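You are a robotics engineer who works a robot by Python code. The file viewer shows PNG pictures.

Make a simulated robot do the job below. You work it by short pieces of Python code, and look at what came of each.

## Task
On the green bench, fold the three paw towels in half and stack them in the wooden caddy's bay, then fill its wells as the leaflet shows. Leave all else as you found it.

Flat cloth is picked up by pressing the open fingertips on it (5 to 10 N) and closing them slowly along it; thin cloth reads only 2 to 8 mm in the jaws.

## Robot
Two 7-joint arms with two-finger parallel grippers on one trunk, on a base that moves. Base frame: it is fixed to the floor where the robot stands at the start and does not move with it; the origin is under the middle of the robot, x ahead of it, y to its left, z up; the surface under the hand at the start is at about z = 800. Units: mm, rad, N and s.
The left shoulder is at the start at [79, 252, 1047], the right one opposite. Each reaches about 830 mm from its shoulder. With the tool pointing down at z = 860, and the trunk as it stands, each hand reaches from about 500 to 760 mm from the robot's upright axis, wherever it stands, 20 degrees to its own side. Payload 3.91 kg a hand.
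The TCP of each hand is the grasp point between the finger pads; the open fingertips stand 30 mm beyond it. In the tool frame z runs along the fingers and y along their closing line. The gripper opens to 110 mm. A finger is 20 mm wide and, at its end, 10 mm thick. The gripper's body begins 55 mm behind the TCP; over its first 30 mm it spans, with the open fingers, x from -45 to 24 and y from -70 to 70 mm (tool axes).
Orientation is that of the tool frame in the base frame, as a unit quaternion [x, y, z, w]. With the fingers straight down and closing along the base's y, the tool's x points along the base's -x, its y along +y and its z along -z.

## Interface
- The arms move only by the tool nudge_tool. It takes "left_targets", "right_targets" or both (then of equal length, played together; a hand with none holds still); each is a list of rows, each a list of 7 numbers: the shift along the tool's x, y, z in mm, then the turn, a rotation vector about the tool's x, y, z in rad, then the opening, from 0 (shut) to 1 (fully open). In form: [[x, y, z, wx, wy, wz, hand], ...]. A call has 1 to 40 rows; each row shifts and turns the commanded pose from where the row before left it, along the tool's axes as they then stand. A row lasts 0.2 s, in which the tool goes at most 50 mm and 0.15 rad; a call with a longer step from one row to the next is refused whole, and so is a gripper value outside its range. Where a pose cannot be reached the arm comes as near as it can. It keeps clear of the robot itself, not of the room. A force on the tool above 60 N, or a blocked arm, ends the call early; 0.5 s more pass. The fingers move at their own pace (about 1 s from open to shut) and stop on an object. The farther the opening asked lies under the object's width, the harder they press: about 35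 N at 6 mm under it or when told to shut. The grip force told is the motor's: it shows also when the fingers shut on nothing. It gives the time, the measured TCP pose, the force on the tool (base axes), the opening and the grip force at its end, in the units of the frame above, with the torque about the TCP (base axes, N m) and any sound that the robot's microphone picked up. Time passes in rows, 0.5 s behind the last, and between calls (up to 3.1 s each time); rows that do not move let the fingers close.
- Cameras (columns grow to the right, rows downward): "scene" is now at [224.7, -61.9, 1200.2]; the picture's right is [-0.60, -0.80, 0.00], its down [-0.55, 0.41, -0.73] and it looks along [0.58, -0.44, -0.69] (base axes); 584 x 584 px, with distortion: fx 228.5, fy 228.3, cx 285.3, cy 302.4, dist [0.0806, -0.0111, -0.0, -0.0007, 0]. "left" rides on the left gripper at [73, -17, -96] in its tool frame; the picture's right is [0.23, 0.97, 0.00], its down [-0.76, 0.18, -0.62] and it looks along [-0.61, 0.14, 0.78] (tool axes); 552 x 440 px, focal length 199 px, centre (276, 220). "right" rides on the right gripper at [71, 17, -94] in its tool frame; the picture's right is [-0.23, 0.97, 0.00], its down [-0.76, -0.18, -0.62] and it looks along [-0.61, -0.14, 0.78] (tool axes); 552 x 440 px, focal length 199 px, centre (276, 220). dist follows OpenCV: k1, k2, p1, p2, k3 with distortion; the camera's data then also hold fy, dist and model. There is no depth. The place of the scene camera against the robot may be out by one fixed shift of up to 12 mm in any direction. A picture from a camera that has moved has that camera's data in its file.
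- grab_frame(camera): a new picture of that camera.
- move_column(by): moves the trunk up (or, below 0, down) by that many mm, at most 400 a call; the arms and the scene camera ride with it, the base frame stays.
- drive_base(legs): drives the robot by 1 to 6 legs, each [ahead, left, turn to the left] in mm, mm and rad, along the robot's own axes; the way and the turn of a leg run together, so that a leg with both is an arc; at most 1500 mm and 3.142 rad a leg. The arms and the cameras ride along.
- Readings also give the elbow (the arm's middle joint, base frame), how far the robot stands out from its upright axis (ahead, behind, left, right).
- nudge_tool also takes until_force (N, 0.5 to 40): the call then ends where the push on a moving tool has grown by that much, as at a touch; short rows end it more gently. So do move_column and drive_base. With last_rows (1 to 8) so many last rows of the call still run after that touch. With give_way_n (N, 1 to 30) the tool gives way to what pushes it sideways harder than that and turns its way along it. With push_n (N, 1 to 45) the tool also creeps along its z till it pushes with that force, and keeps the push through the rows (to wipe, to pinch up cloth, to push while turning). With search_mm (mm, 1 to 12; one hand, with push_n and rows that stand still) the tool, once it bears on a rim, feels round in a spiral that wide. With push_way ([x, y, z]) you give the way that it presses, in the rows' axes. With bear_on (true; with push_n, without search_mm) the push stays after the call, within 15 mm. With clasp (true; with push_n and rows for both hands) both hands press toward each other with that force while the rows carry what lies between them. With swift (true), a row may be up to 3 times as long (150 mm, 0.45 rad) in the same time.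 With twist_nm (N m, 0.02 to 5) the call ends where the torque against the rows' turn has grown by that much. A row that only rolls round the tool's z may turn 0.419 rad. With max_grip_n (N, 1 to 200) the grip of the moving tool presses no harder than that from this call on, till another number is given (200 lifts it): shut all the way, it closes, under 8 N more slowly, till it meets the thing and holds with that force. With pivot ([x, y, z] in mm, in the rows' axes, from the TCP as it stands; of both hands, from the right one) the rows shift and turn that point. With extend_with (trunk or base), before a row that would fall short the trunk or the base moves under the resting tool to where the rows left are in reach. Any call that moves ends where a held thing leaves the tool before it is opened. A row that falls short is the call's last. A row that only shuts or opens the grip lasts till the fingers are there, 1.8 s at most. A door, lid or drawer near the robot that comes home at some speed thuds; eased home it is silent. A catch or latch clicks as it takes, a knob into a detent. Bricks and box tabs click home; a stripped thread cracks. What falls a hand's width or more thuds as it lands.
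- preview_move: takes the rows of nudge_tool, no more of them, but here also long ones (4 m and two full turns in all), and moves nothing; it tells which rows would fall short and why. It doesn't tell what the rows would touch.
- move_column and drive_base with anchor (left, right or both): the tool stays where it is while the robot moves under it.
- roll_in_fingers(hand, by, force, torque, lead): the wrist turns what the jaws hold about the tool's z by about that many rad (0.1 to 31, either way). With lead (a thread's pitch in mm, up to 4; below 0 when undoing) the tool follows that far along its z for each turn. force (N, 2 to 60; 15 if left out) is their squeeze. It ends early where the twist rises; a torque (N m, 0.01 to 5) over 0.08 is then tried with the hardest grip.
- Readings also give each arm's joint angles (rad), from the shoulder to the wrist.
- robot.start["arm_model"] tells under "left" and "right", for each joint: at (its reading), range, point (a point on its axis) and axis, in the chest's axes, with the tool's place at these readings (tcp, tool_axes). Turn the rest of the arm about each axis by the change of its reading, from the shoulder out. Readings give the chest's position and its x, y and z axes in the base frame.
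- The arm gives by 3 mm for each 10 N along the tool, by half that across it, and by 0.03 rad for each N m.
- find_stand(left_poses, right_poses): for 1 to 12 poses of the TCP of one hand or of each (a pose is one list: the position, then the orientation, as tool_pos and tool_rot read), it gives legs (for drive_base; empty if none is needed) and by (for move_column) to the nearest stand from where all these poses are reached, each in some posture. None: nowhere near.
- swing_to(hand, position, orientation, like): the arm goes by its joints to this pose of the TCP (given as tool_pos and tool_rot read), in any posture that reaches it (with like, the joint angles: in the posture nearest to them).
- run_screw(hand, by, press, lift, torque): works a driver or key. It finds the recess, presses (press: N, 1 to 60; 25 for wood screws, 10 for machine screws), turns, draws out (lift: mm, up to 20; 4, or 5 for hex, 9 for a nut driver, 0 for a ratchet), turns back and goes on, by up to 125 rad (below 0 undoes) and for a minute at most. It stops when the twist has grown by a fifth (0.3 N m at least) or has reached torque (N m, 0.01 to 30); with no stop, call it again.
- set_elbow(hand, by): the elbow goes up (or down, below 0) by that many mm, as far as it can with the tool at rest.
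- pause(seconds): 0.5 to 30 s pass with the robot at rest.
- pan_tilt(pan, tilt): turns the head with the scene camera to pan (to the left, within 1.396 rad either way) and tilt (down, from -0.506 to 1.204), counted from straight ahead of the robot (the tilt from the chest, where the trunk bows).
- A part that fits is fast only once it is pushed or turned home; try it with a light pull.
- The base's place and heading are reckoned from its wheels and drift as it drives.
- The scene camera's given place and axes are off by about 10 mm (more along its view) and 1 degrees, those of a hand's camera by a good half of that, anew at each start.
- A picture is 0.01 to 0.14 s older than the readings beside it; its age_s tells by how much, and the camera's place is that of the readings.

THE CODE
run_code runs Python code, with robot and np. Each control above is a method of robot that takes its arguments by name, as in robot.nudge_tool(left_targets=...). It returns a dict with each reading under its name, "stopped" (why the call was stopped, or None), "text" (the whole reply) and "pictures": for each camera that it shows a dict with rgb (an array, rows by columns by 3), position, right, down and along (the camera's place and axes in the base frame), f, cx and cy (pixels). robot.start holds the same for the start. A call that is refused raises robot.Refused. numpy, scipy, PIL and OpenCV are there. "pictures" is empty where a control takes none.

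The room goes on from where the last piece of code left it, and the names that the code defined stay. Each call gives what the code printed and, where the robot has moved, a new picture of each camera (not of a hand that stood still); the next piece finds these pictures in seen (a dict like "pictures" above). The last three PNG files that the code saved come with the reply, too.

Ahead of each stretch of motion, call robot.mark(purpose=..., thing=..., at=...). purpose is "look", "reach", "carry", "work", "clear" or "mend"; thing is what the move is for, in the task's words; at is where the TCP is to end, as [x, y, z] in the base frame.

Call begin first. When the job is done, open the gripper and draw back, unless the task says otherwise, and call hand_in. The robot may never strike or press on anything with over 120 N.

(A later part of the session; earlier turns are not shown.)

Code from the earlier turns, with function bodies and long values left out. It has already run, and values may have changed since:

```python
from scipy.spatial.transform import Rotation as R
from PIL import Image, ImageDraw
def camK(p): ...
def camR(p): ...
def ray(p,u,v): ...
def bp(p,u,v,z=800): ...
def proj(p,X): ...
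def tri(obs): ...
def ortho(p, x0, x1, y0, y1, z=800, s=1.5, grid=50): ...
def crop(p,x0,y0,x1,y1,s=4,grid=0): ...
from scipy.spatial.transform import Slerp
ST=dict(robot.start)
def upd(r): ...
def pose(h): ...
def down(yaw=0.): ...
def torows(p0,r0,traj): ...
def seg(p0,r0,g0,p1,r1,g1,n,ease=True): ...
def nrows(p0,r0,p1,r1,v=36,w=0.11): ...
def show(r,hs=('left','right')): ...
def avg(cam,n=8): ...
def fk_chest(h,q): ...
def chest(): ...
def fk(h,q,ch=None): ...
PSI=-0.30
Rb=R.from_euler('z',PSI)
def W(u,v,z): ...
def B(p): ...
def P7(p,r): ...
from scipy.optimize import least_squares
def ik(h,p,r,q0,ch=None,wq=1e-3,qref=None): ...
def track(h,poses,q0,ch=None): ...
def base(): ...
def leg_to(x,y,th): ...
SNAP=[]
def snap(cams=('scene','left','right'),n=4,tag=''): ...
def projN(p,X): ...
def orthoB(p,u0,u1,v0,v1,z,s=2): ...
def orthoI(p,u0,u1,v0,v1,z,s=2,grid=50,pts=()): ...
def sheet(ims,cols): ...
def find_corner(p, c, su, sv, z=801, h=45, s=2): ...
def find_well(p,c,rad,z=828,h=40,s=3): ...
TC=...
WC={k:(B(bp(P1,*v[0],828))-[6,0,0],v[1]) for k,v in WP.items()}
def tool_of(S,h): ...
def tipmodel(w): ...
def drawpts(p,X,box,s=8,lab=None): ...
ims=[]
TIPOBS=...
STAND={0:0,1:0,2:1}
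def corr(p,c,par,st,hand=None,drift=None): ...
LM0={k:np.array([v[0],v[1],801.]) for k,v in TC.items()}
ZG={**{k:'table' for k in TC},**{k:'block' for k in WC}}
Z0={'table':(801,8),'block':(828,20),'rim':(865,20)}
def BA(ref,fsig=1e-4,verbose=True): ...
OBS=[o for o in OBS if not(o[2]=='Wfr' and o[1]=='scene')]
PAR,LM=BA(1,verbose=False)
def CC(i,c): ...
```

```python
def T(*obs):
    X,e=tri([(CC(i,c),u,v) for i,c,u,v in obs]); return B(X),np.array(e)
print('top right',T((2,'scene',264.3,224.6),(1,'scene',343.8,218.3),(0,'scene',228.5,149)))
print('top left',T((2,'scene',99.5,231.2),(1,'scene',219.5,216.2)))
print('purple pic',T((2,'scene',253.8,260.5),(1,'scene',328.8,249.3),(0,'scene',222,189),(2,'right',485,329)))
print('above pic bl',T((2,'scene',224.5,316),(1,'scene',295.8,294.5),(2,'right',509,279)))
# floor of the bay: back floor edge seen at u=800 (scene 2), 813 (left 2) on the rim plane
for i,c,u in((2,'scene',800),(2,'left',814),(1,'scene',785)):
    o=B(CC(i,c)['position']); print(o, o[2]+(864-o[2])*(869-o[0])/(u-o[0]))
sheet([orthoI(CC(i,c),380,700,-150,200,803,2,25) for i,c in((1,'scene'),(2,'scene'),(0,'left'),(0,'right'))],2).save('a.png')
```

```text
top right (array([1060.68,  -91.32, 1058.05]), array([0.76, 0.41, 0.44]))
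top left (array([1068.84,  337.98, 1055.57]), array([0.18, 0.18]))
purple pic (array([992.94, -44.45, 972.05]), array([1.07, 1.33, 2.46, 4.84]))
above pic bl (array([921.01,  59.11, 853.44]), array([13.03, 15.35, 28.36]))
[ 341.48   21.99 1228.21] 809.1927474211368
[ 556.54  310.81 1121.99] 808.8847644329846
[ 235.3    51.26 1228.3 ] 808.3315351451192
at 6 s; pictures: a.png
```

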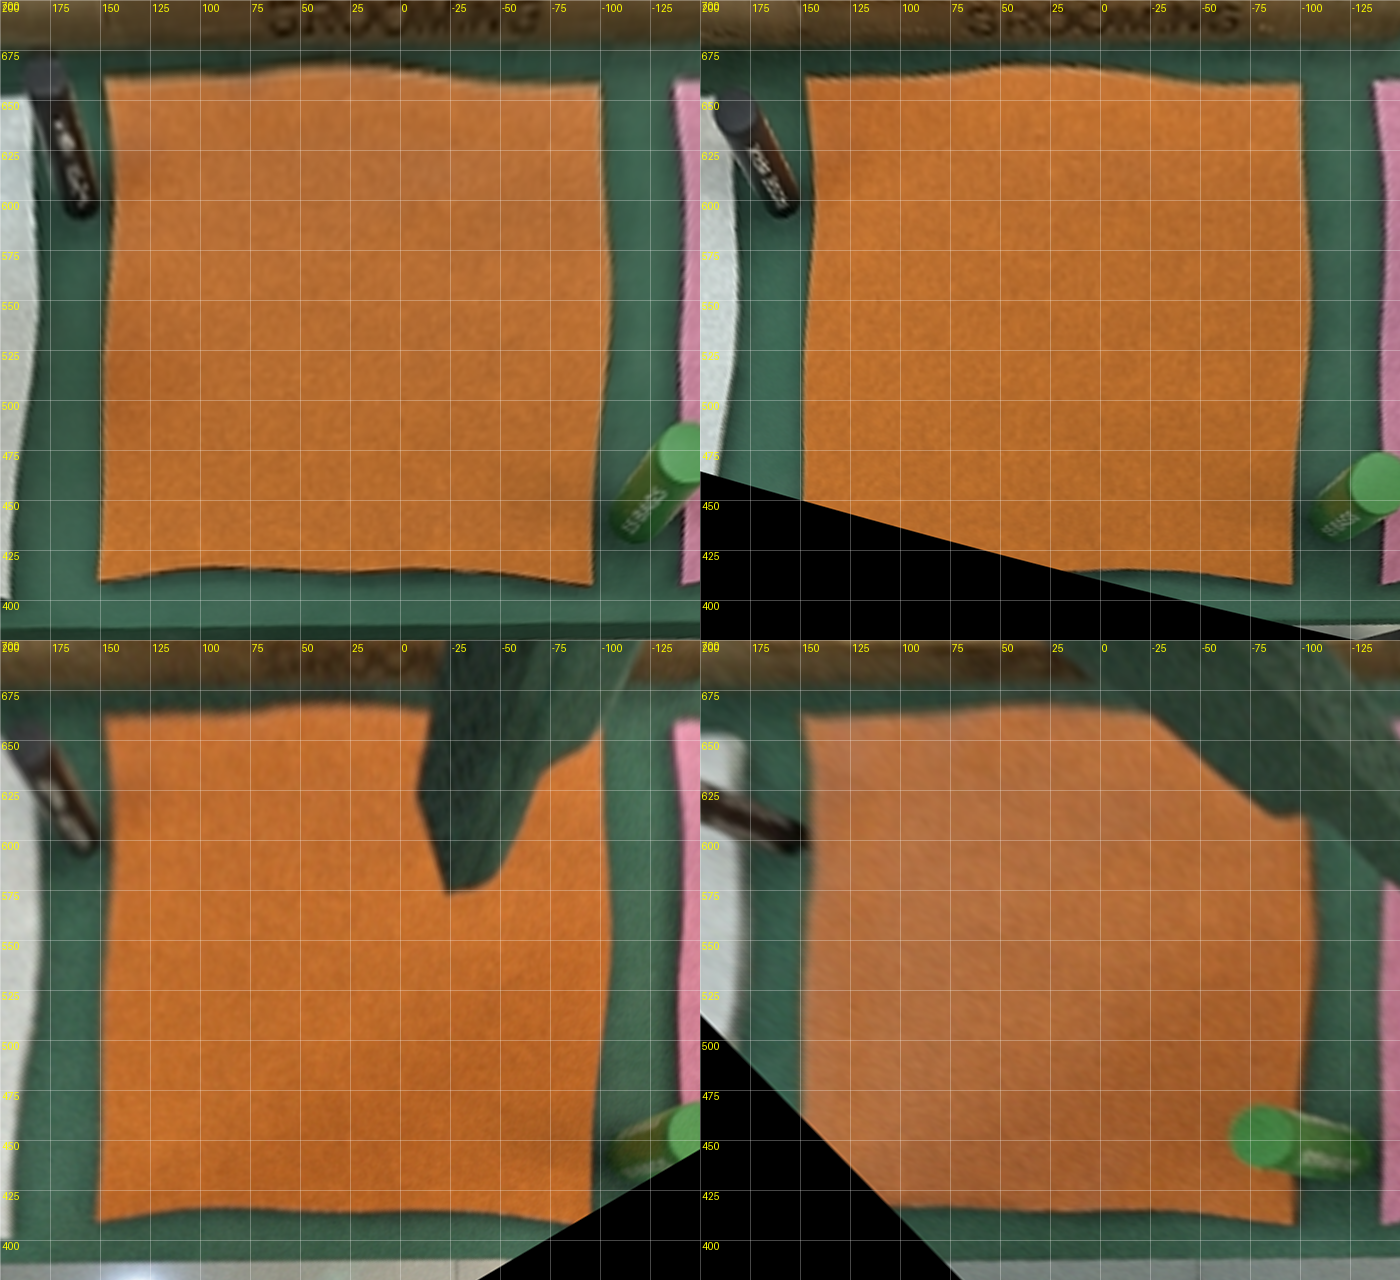

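```python
RT=down(PSI+np.pi/2-0.012)
tp=W(534.5,-82,985)
q,e,a=ik('right',tp,RT,np.array([2.3,0.55,-1.6,1.87,1.55,-1.45,-0.2]),wq=0.01); print(q,e,a)
robot.mark(purpose='reach',thing='orange paw towel',at=list(W(534.5,-82,832)))
r=upd(robot.swing_to(hand='right',position=list(tp),orientation=list(RT.as_quat()),like=list(q))); show(r); print(r['right_joint angles'],B(r['right_elbow']),r['chest position'])
```

```text
[ 2.44  0.6  -1.51  1.98  1.89 -1.68 -0.16] 0.0014737874531236162 5.945544909688207e-06
t 9.7 stopped None
left [684.7, 109.7, 1039.8] [0.295, 0.956, 0.001, 0.001] F [-0.3, 0.0, 0.0] w 110.0 g 0.0
right [486.3, -236.0, 985.1] [-0.589, 0.808, 0.0, 0.002] F [-0.2, 0.0, 0.1] w 110.0 g 0.0
[2.452, 0.602, -1.52, 1.983, 1.887, -1.667, -0.169] [ 451.54 -377.21 1135.  ] [167.2, -7.8, 1057.5]
at 10 s; pictures: scene, right
```

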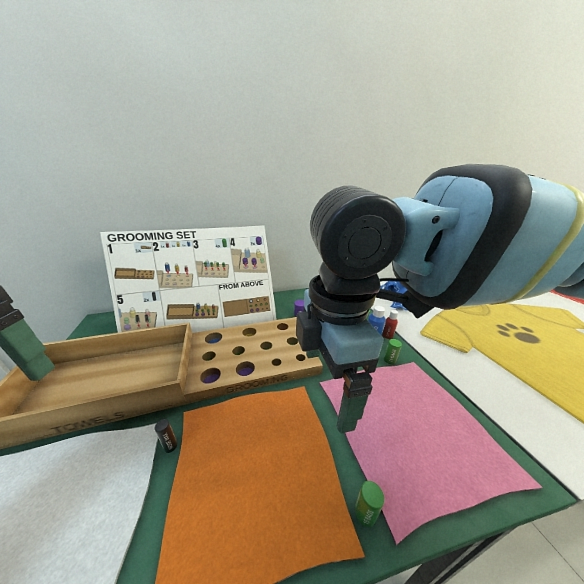

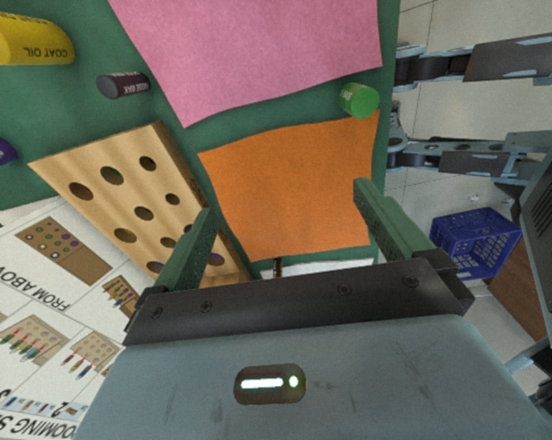

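```python
from scipy.ndimage import gaussian_filter1d
def dense(h,wps,start=None,round_mm=18):
    # wps: (pos, rot or None, opening or None); dense smooth path, parametrised by cost
    p,r=start or pose(h); g=GR[h]; Ps=[p];Rs=[r];Gs=[g]
    for a,b,c in wps: Ps.append(np.array(a,float) if a is not None else Ps[-1]); Rs.append(b if b is not None else Rs[-1]); Gs.append(Gs[-1] if c is None else c)
    L=[0]
    for i in range(1,len(Ps)): L.append(L[-1]+max(1e-3,np.linalg.norm(Ps[i]-Ps[i-1]),(Rs[i]*Rs[i-1].inv()).magnitude()*330))
    L=np.array(L); n=max(20,int(L[-1])); t=np.linspace(0,L[-1],n)
    X=np.stack([np.interp(t,L,np.array(Ps)[:,k]) for k in range(3)],1); G=np.interp(t,L,Gs)
    if round_mm and len(Ps)>2:
        sg=round_mm*n/L[-1]/2; m=min(n-1,int(4*sg)+1)
        E=np.r_[2*X[0]-X[m:0:-1],X,2*X[-1]-X[-2:-m-2:-1]]; X=gaussian_filter1d(E,sg,axis=0,mode='nearest')[m:m+n]
    return dict(t=t,X=X,G=G,S=Slerp(L,R.concatenate(Rs)),L=L[-1],p=p,r=r)
def sample(D,n,ease=.5):
    out=[]
    for i in range(1,n+1):
        f=i/n; f=(1-ease)*f+ease*(.5-.5*np.cos(np.pi*f)); s_=min(D['L'],f*D['L'])
        out.append((np.array([np.interp(s_,D['t'],D['X'][:,k]) for k in range(3)]),D['S'](s_),float(np.interp(s_,D['t'],D['G']))))
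    return out
GR={'left':1.,'right':1.}
def plan(v=33,round_mm=18,hold=0,**hw):
    Ds={h:dense(h,w,round_mm=round_mm) for h,w in hw.items()}
    n=max(1,int(np.ceil(max(D['L'] for D in Ds.values())/v))); rows={}
    for h,D in Ds.items():
        tr=sample(D,n); tr+= [tr[-1]]*hold; rows[h+'_targets']=torows(D['p'],D['r'],tr)
    return rows
def run(rows,check=True,**kw):
    if check:
        t=robot.preview_move(**rows)['text']
        if 'every row is in reach' not in t: raise RuntimeError(t)
    r=upd(robot.nudge_tool(**rows,**kw))
    for k,v in rows.items(): GR[k[:-8]]=v[-1][6]
    rep(r,[k[:-8] for k in rows]); return r
def rep(r,hs=('left','right')):
    print('t',r.get('time'),'stopped:',r.get('stopped'),{k:v for k,v in r.items() if 'sound' in k or 'heard' in k})
    for h in hs:
        p,rr=pose(h); print(' ',h,B(p),'z-axis',np.round(B(rr.apply([0,0,1])),3).tolist(),'F',B(ST[h+'_ft_force']),'M',B(ST[h+'_moment']),'w',ST[h+'_width'],'g',ST[h+'_grip_force'])
S=snap(('scene','right'),tag='swing'); STAND[len(SNAP)-1]=1
rows=plan(left=[(W(545,135,950),RT,.5),(W(538,126,915),RT,.4),(W(538,126,850),RT,.4)],right=[(W(534.5,-82,850),RT,.4)])
print(len(rows['left_targets']))
r=run(rows); S=snap(tag='pre orange'); STAND[len(SNAP)-1]=1
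```

```text
22
t 14.7 stopped: None {}
  left [537.95 125.48 850.3 ] z-axis [0.003, 0.0, -1.0] F [ 0.03 -0.1   0.  ] M [0.01 0.   0.  ] w 44.1 g 0.1
  right [534.78 -82.55 849.3 ] z-axis [-0.004, -0.002, -1.0] F [-0.03  0.1   0.  ] M [-0.01 -0.    0.  ] w 42.9 g 0.0
at 15 s; pictures: scene, right, left
```

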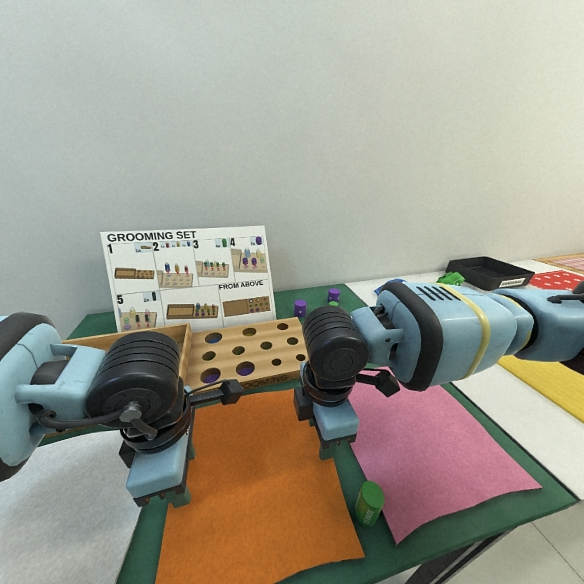

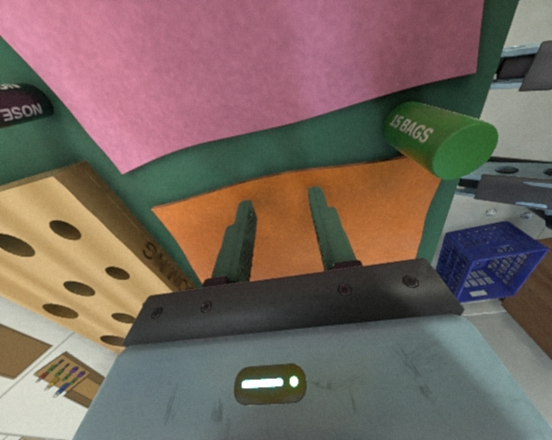

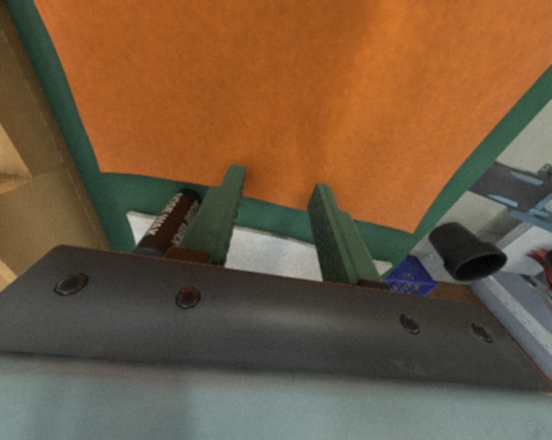

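```python
def addobs(i,cams=('scene','left','right'),names=None,tol=7):
    i=i%len(SNAP)
    for c in cams:
        if c not in SNAP[i]: continue
        p=CC(i,c)
        for k in (names or list(TC)+list(WC)):
            if any(o[:3]==(i,c,k) for o in OBS): continue
            X=LM[k]
            if k in TC: q=find_corner(p,X[:2],TC[k][2],TC[k][3],z=X[2])
            else: q=find_well(p,X,WC[k][1],z=X[2])
            if q is None: continue
            px=projN(p,W(q[0],q[1],X[2]))[0]; d=q[:2]-X[:2]
            ok=np.abs(d).max()<tol and 3<px[0]<p['rgb'].shape[1]-3 and 3<px[1]<p['rgb'].shape[0]-3
            print(i,c,k,d,'' if ok else 'skip')
            if ok: OBS.append((i,c,k,px))
addobs(3,('right',)); addobs(4,('left','right'))
sheet([orthoI(CC(4,c),380,700,-150,200,803,2,25,[B(pose(h)[0]) for h in('left','right')]) for c in('left','right')],2).save('a.png')
```

```text
3 right Wnr [-4.65  4.49] 
3 right Onl [-4.42  8.2 ] skip
3 right Onr [-1.92  7.59] skip
3 right Ofl [-3.73  8.6 ] skip
3 right Ofr [-2.86  8.05] skip
3 right Pnl [-1.43  7.45] skip
3 right Pfl [-3.58  8.47] skip
3 right y [-4.58  8.05] skip
3 right r [-5.04  8.49] skip
3 right g3 [-4.16  8.03] skip
3 right g4 [-4.18  8.5 ] skip
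3 right k1 [-3.65  7.87] skip
3 right k2 [-3.43  8.23] skip
4 left Onl [0.03 2.5 ] 
4 left Ofl [0.98 2.98] 
4 right Onr [-14.58  22.86] skip
4 right Ofr [-5.32  6.14] 
4 right Pfl [-5.39  8.1 ] skip
4 right y [-8.03  6.91] skip
4 right g3 [-6.98  7.18] skip
4 right k1 [-6.03  7.14] skip
4 right k2 [-6.51  7.22] skip
at 15 s; pictures: a.png
```

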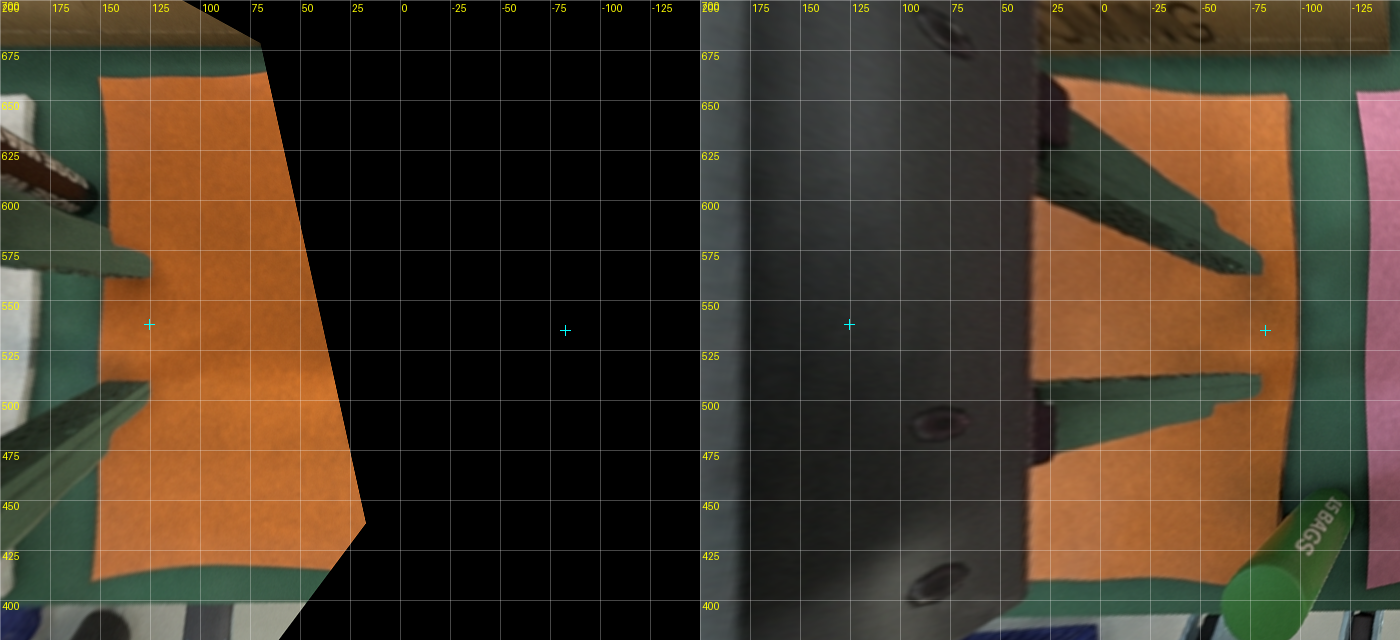

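```python
rows=plan(v=6,left=[(W(538,127.5,840),RT,None),(W(538,127.5,829),RT,None)],right=[(W(530.5,-76,840),RT,None),(W(530.5,-76,829),RT,None)],round_mm=4)
r=run(rows,until_force=3)
still=lambda g,n:[[0,0,0,0,0,0,g]]*n
r=run(dict(left_targets=still(.4,5),right_targets=still(.4,5)),check=False,push_n=7)
print(r['text'])
```

```text
t 16.3 stopped: stopped in row 4 (left hand): the force on the tool changed by as much as was asked; the commanded pose now lies on the row's line, as far along as the tool got {}
  left [537.93 127.57 833.8 ] z-axis [0.003, 0.0, -1.0] F [0.6  0.08 2.3 ] M [-0.01  0.01 -0.01] w 44.1 g 0.0
  right [529.62 -75.67 833.8 ] z-axis [0.003, -0.002, -1.0] F [-0.03  0.1   0.1 ] M [ 0.   -0.01  0.  ] w 42.9 g 0.1
t 17.6 stopped: None {}
  left [537.68 127.7  832.9 ] z-axis [0.003, -0.002, -1.0] F [1.09 0.55 6.2 ] M [ 0.01  0.   -0.01] w 44.1 g 0.2
  right [529.56 -75.48 831.6 ] z-axis [0.006, -0.002, -1.0] F [-0.59 -1.13  9.8 ] M [ 0.    0.13 -0.01] w 43.3 g 0.0
time: 17.6
left_tool_pos: [551.4, -36.9, 832.9]
left_tool_rot: [-0.588, 0.809, -0.002, 0.0]
left_ft_force: [1.2, 0.2, 6.2]
left_mean force: [0.73, 0.1, 5.32]
left_moment: [0.01, 0.0, -0.01]
left_width: 44.1
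left_grip_force: 0.2
left_joint angles: [2.313, 0.499, -1.838, 2.011, -1.52, 1.34, -0.087]
left_elbow: [590.0, 262.2, 1091.1]
right_tool_pos: [483.6, -228.6, 831.6]
right_tool_rot: [-0.586, 0.811, -0.003, 0.001]
right_ft_force: [-0.9, -0.9, 9.8]
right_mean force: [-0.46, -0.16, 5.0]
right_moment: [0.04, 0.12, -0.01]
right_width: 43.3
right_grip_force: 0.0
right_joint angles: [2.201, 0.593, -1.717, 2.066, 1.55, -1.449, -0.089]
right_elbow: [335.0, -496.0, 1060.0]
left joints allow a turn about the tool's z of: [2.793, -3.142]
right joints allow a turn about the tool's z of: [2.967, -2.793]
trunk travel left (down, up): [-311.0, 204.0]
robot x, y, heading: [111.0, 11.8, -0.315]
stands out: [490.0, 310.0, 460.0, 480.0]
chest position: [166.2, -7.6, 1059.7]
chest axes: [[0.7983, -0.2569, -0.5447], [0.3063, 0.9519, 0.0], [0.5186, -0.1668, 0.8386]]
head pan, tilt: [-0.248, 0.552]
at 18 s; pictures: scene, right, left
```

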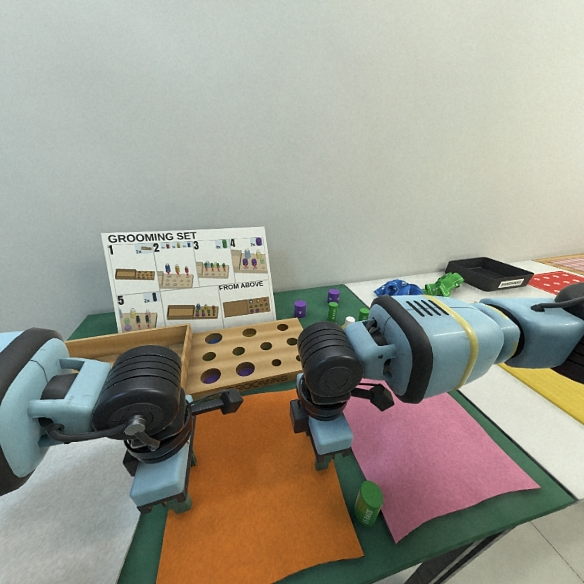

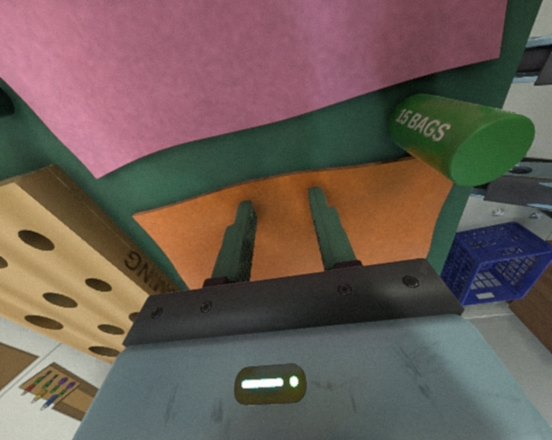

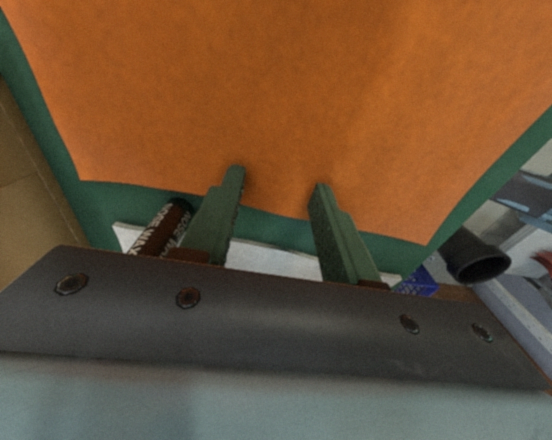

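```python
def closerows(g0,n=8): return still(g0,1)+[[0,0,0,0,0,0,g0*(1-(i+1)/n)] for i in range(n)]+still(0,1)
robot.mark(purpose='work',thing='orange paw towel (pinch its middle line and fold it)',at=list(W(535,25,832)))
r=run(dict(left_targets=closerows(.4),right_targets=closerows(.4)),check=False,push_n=7)
S=snap(tag='pinched orange'); STAND[len(SNAP)-1]=1
sheet([orthoI(CC(-1,c),380,700,-150,200,803,2,25,[B(pose(h)[0]) for h in('left','right')]) for c in('left','right','scene')],2).save('a.png')
```

```text
t 19.4 stopped: stopped in row 4 (left hand): the held thing left the tool; the commanded pose is now the measured one {}
  left [537.16 127.33 833.7 ] z-axis [0.002, -0.001, -1.0] F [0.51 0.05 2.5 ] M [-0.05 -0.01 -0.01] w 27.3 g 0.1
  right [530.03 -75.33 832.1 ] z-axis [0.0, 0.0, -1.0] F [-1.61  0.13  3.3 ] M [0.   0.02 0.  ] w 25.0 g 1.0
at 19 s; pictures: scene, right, left, a.png
```

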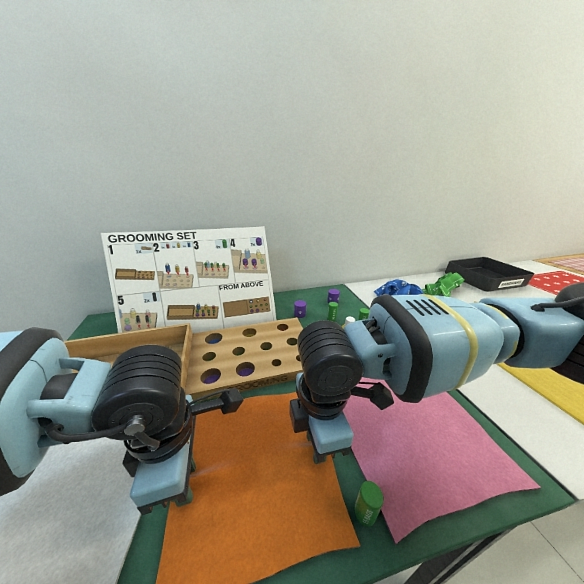

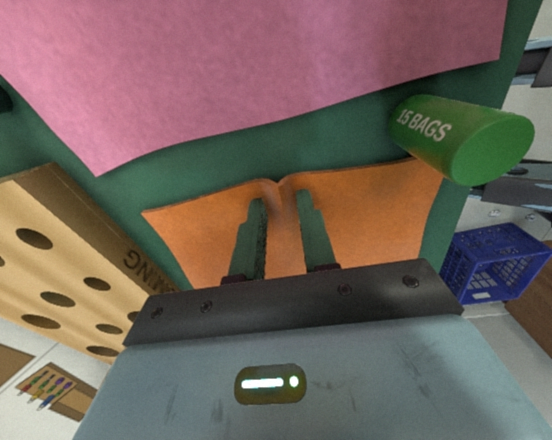

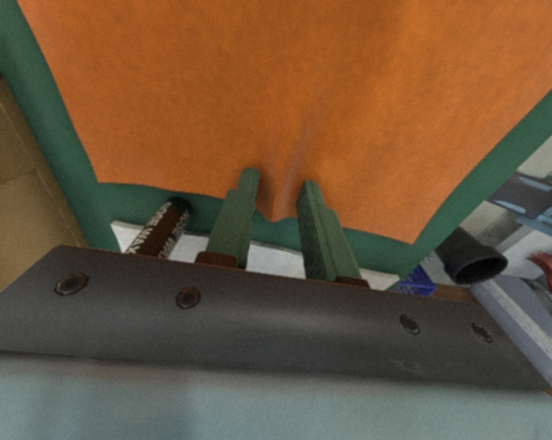

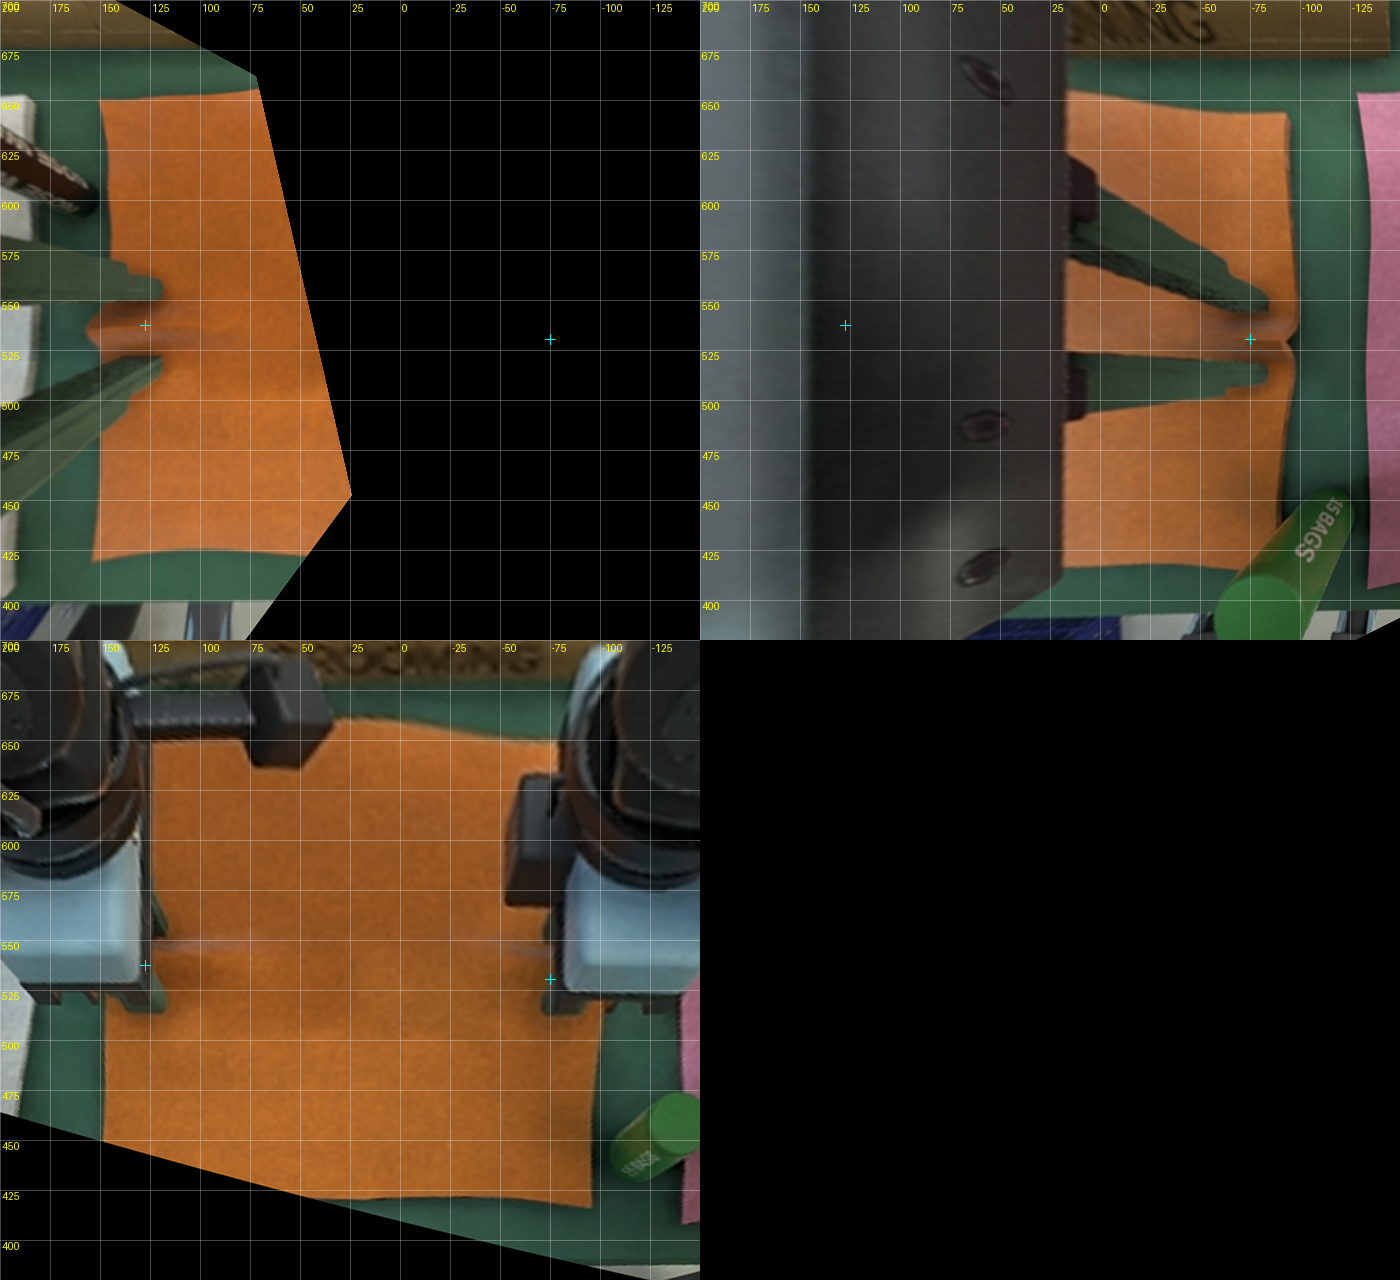

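```python
rw=still(.235,2)+[[0,0,0,0,0,0,g] for g in(.18,.12,.06,0,0)]
r=run(dict(left_targets=rw,right_targets=rw),check=False,push_n=7)
S=snap(tag='pinched orange'); STAND[len(SNAP)-1]=1
sheet([orthoI(CC(-1,c),380,700,-150,200,803,2,25,[B(pose(h)[0]) for h in('left','right')]) for c in('left','right')],2).save('a.png')
```

```text
t 22.3 stopped: None {}
  left [536.81 127.12 832.9 ] z-axis [0.003, -0.002, -1.0] F [-1.3   1.48  7.3 ] M [ 0.02  0.04 -0.02] w 4.3 g 34.6
  right [530.08 -74.79 831.6 ] z-axis [0.004, 0.002, -1.0] F [-0.14 -0.57  6.8 ] M [-0.09 -0.01 -0.02] w 4.3 g 34.8
at 22 s; pictures: scene, right, left, a.png
```

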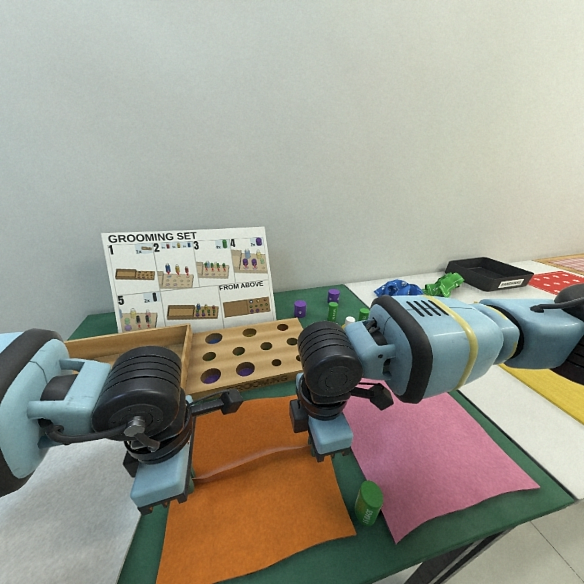

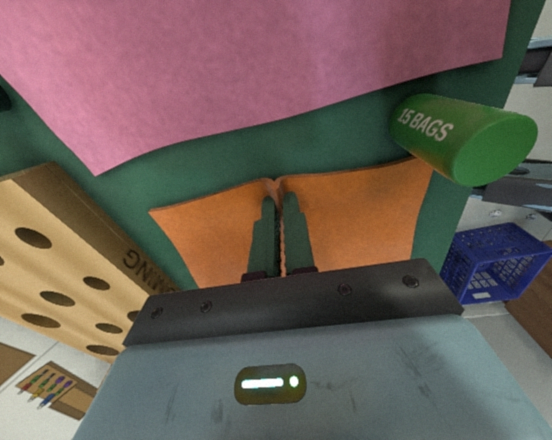

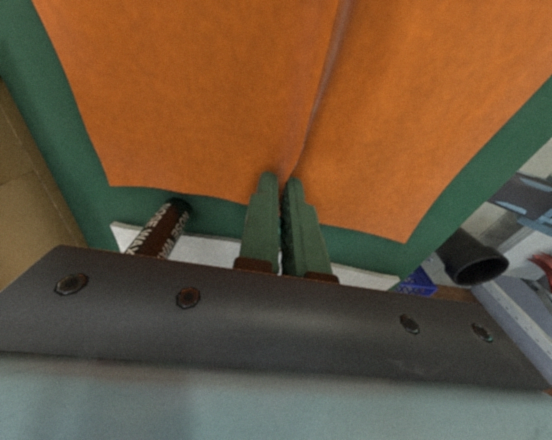

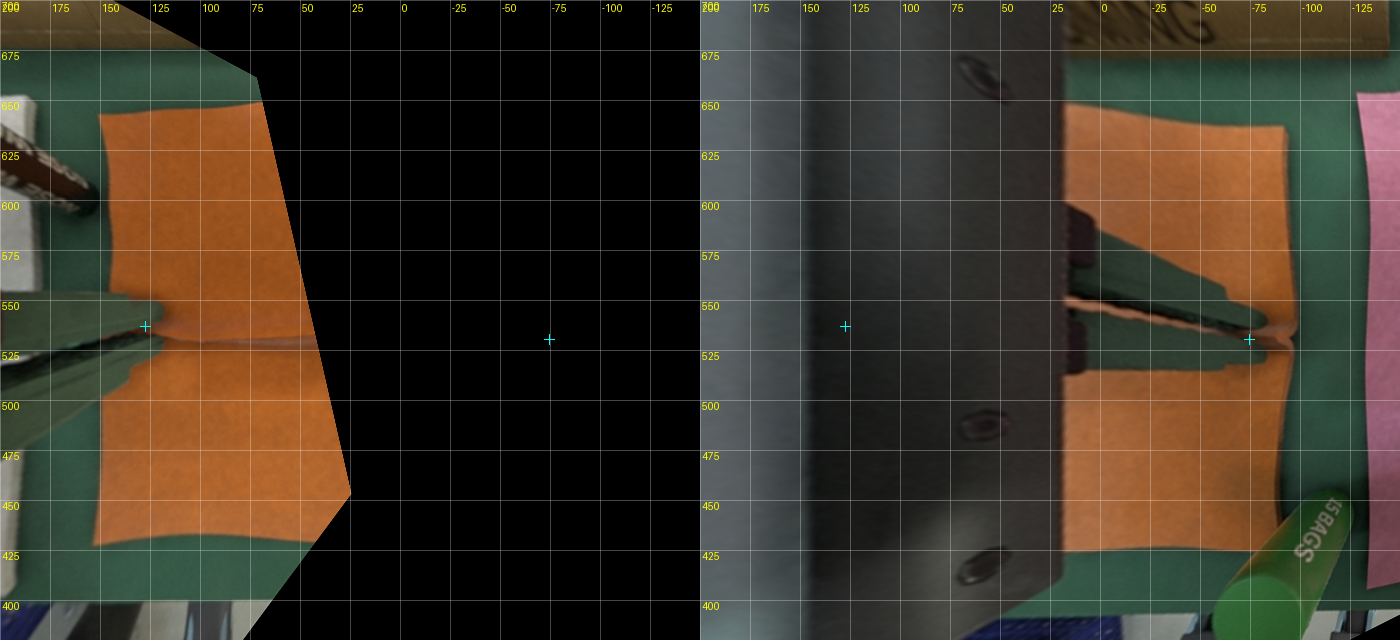

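```python
pl,pr=B(pose('left')[0]),B(pose('right')[0])
def two(wps,rot=None,g=None,**kw):
    return plan(left=[(W(*(np.array([pl[0],pl[1],pl[2]])+w)),rot or RT,g) for w in wps],right=[(W(*(np.array([pr[0],pr[1],pr[2]])+w)),rot or RT,g) for w in wps],**kw)
robot.mark(purpose='work',thing='orange paw towel (fold in half by lifting its middle line)',at=list(W(560,25,1020)))
r=run(two([(0,0,140),(25,0,188)],v=19))
S=snap(tag='lifted orange'); STAND[len(SNAP)-1]=1
```

```text
t 25.0 stopped: None {}
  left [ 562.69  127.38 1018.3 ] z-axis [-0.004, -0.002, -1.0] F [-0.29 -0.4  -0.3 ] M [-0.02 -0.04 -0.02] w 4.3 g 35.4
  right [ 555.8   -74.69 1017.  ] z-axis [-0.004, -0.002, -1.0] F [-0.24  0.45 -0.3 ] M [-0.   -0.05 -0.02] w 4.3 g 35.1
at 26 s; pictures: scene, right, left
```

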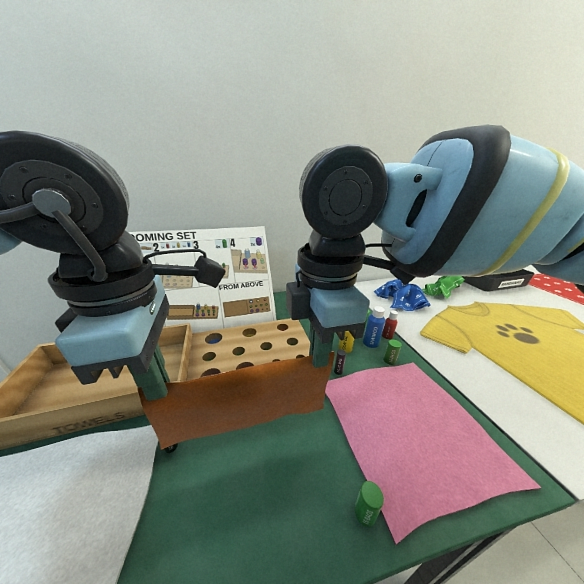

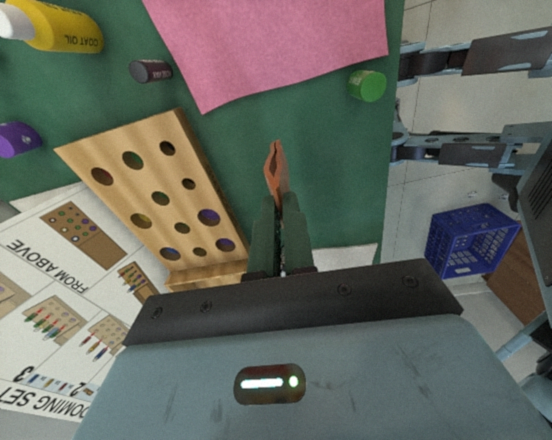

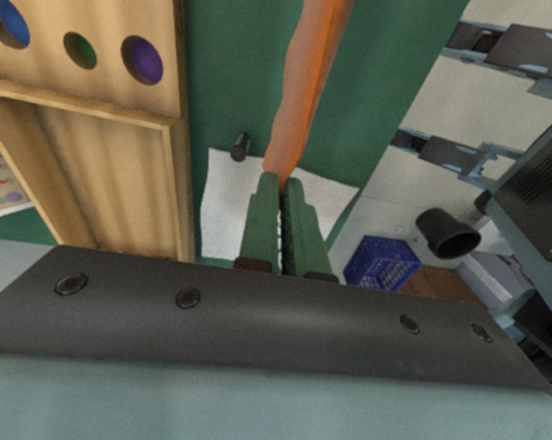

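```python
print(B([*base()[:2],0]))
print('knee R',T((-1,'right',445,62),(-1,'left',485,40)),T((-1,'right',465,58),(-1,'left',500,42)))
print('knee L',T((-1,'right',425,152),(-1,'left',415,143)),T((-1,'right',438,154),(-1,'left',425,148)))
sheet([crop(SNAP[-1]['right'],372,0,552,260,4,20),crop(SNAP[-1]['left'],372,0,552,260,4,20)],2).save('a.png')
c,C=chest(); b=base(); Rz=R.from_euler('z',-b[2]); ch0=(Rz.apply(c-[b[0],b[1],0]),Rz.as_matrix()@C); print(ch0)
for h,y in(('left',102),('right',-102)):
    o=track(h,[([x,y,z],down(np.pi/2)) for x,z in((460,1018),(530,960),(600,880),(650,850),(670,846),(680,846),(690,846),(690,920))],ST[h+'_joint angles'],ch0)
    for a in o: print(h,a[0],round(a[1],1))
```

```text
[102.56  44.08   0.  ]
knee R (array([166.08, -63.88, 542.63]), array([4.76, 4.76])) (array([139.69, -64.43, 557.17]), array([0.8, 0.8]))
knee L (array([157.78, 155.2 , 525.87]), array([3.36, 3.36])) (array([136.32, 157.95, 547.97]), array([1.65, 1.65]))
(array([  59.13,   -1.03, 1059.4 ]), array([[ 0.84, -0.  ,  0.55],
       [ 0.  ,  1.  ,  0.  ],
       [-0.55,  0.  ,  0.84]]))
left [ 2.57  0.51 -1.61  1.81 -1.17  1.65 -0.27] 0.0
left [ 2.45  0.44 -1.69  1.6  -1.29  1.58 -0.44] 0.0
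left [ 2.3   0.33 -1.76  1.3  -1.39  1.48 -0.63] 0.0
left [ 2.23  0.2  -1.77  0.97 -1.4   1.46 -0.82] 0.0
left [ 2.2   0.12 -1.77  0.79 -1.4   1.47 -0.92] 0.0
left [ 2.19  0.08 -1.77  0.68 -1.39  1.48 -0.98] 0.0
left [ 2.18  0.01 -1.76  0.54 -1.39  1.5  -1.06] 0.0
left [ 2.29 -0.01 -1.73  0.48 -1.36  1.62 -1.09] 0.0
right [ 2.48  0.51 -1.49  1.82  1.91 -1.73 -0.23] 0.0
right [ 2.37  0.45 -1.58  1.6   1.78 -1.65 -0.41] 0.0
right [ 2.24  0.35 -1.66  1.31  1.67 -1.54 -0.61] 0.0
right [ 2.18  0.21 -1.67  0.98  1.65 -1.51 -0.8 ] 0.0
right [ 2.17  0.14 -1.67  0.81  1.65 -1.51 -0.9 ] 0.0
right [ 2.16  0.09 -1.67  0.7   1.65 -1.52 -0.96] 0.0
right [ 2.15  0.03 -1.67  0.56  1.66 -1.52 -1.04] 0.0
right [ 2.26  0.01 -1.64  0.51  1.69 -1.64 -1.07] 0.0
at 26 s; pictures: a.png
```

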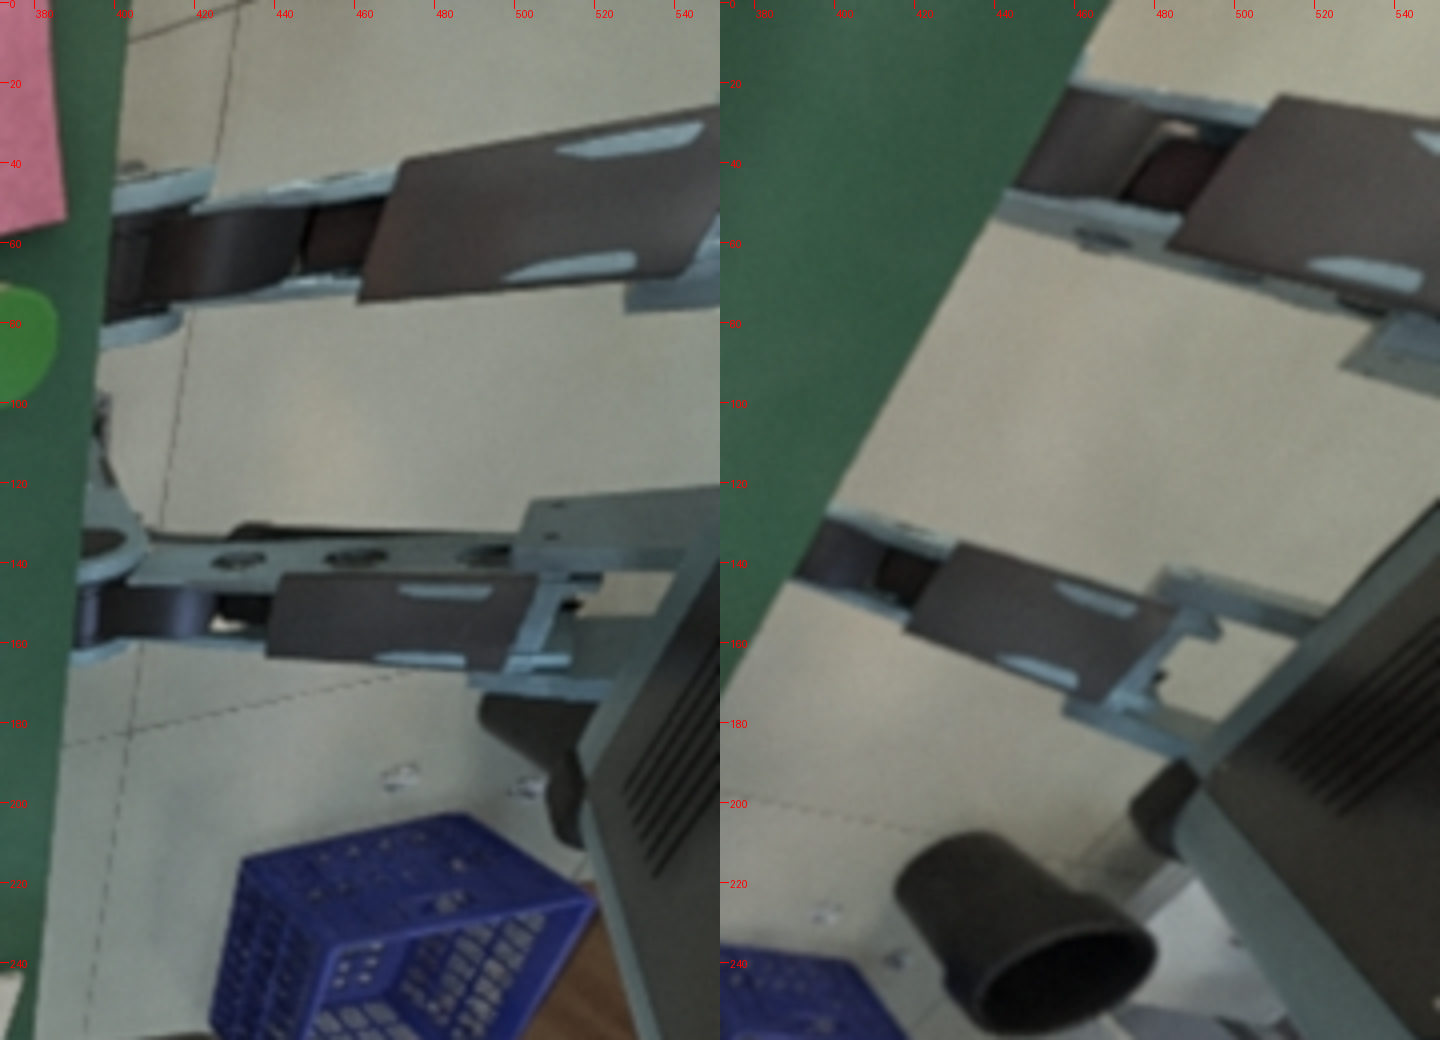

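```python
print('crate',B(bp(CC(-1,'right'),440,255,0)),B(bp(CC(-1,'right'),485,205,0)),B(bp(CC(-1,'right'),432,214,0)),'bucket',B(bp(CC(-1,'left'),432,215,0)))
```

```text
crate [-476.1  1395.41    0.  ] [-641.38  918.43    0.  ] [-313.01  915.41    0.  ] bucket [-666.88  641.75    0.  ]
at 26 s; pictures: none, as the robot has not moved
```

```python
robot.mark(purpose='carry',thing='orange paw towel to the bay',at=list(W(825,300,850)))
t=W(165,302,0); r=upd(robot.drive_base(legs=[leg_to(t[0],t[1],-0.293)])); rep(r); print(B([*base()[:2],0]),base()[2],r['stands out'])
r=upd(robot.pan_tilt(pan=0.0,tilt=0.72))
S=snap(tag='at bay 1'); STAND[len(SNAP)-1]=2
```

```text
t 32.6 stopped: stopped in leg 1: the robot was blocked (the scanner: something stands in the base's way); the commanded pose is now the measured one {}
  left [ 620.74  371.85 1018.4 ] z-axis [-0.004, -0.002, -1.0] F [ 0.05 -0.82 -0.3 ] M [ 0.01  0.01 -0.03] w 4.3 g 34.5
  right [ 616.61  168.97 1016.3 ] z-axis [-0.004, 0.001, -1.0] F [-0.31  0.32 -0.1 ] M [ 0.05 -0.07 -0.04] w 4.3 g 34.9
[158.83 280.05   0.  ] -0.3 [520.0, 310.0, 440.0, 460.0]
at 34 s; pictures: scene, right, left
```

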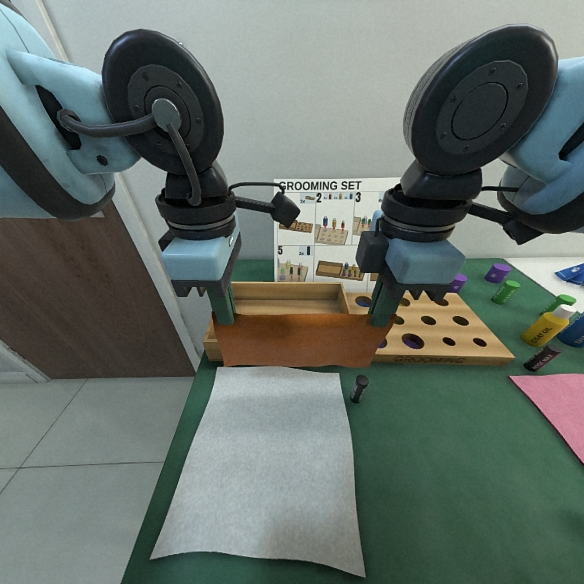

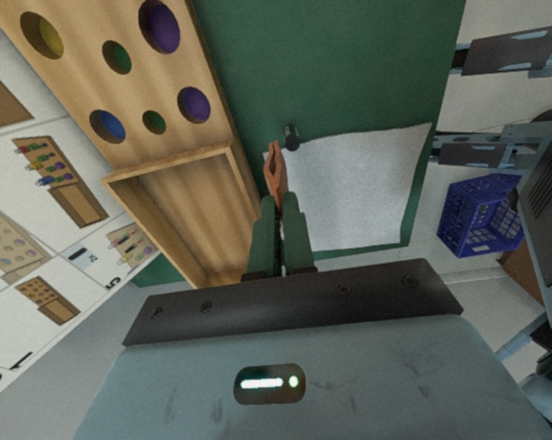

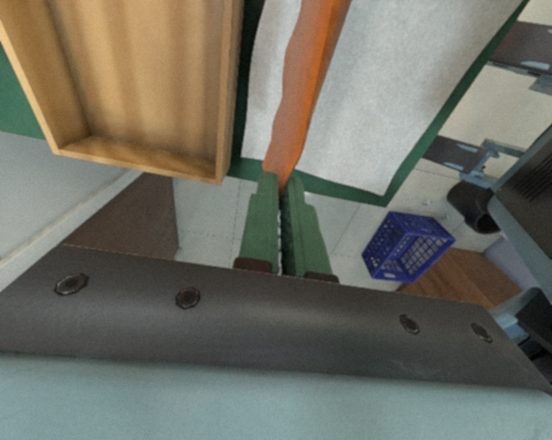

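```python
addobs(3,('right',),tol=12); addobs(4,('right',),tol=12)
addobs(-1,names=['Wnl','Wnr','Wfl','Wfr','Pfl']+list(WC),tol=14)
import inspect
sheet([orthoI(CC(-1,c),600,920,60,480,864,1.6,50,[B(pose(h)[0]) for h in('left','right')]) for c in('left','right','scene')],2).save('a.png')
```

```text
3 right Onl [-4.42  8.2 ] 
3 right Onr [-1.92  7.59] 
3 right Ofl [-3.73  8.6 ] 
3 right Ofr [-2.86  8.05] 
3 right Pnl [-1.43  7.45] 
3 right Pfl [-3.58  8.47] 
3 right y [-4.58  8.05] 
3 right r [-5.04  8.49] 
3 right g3 [-4.16  8.03] 
3 right g4 [-4.18  8.5 ] 
3 right k1 [-3.65  7.87] 
3 right k2 [-3.43  8.23] 
4 right Onr [-14.58  22.86] skip
4 right Pfl [-5.39  8.1 ] 
4 right y [-8.03  6.91] 
4 right g3 [-6.98  7.18] 
4 right k1 [-6.03  7.14] 
4 right k2 [-6.51  7.22] 
8 scene Wnl [ 1.15 -1.41] 
8 scene Wnr [ 0.79 -0.32] 
8 scene Wfl [-1.55 -3.28] 
8 scene Wfr [-0.96 -2.32] 
8 scene Pfl [-0.71 -2.72] 
8 scene g3 [-0.03 -1.38] 
8 scene g4 [ 0.11 -1.15] 
8 scene p2 [ 0.31 -1.35] 
8 scene k1 [ 0.55 -1.38] 
8 scene k2 [ 0.52 -1.4 ] 
8 left Wnl [1.41 3.57] 
8 left Wnr [ 1.76 10.72] skip
8 left Wfl [-0.26  1.75] 
8 right Wnl [-2.4   6.29] 
8 right Wnr [-1.82  6.43] 
8 right b [-3.79  7.71] 
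8 right g1 [-3.34  7.89] 
8 right g2 [-3.18  8.42] 
8 right p1 [-3.09  7.85]
at 34 s; pictures: a.png
```

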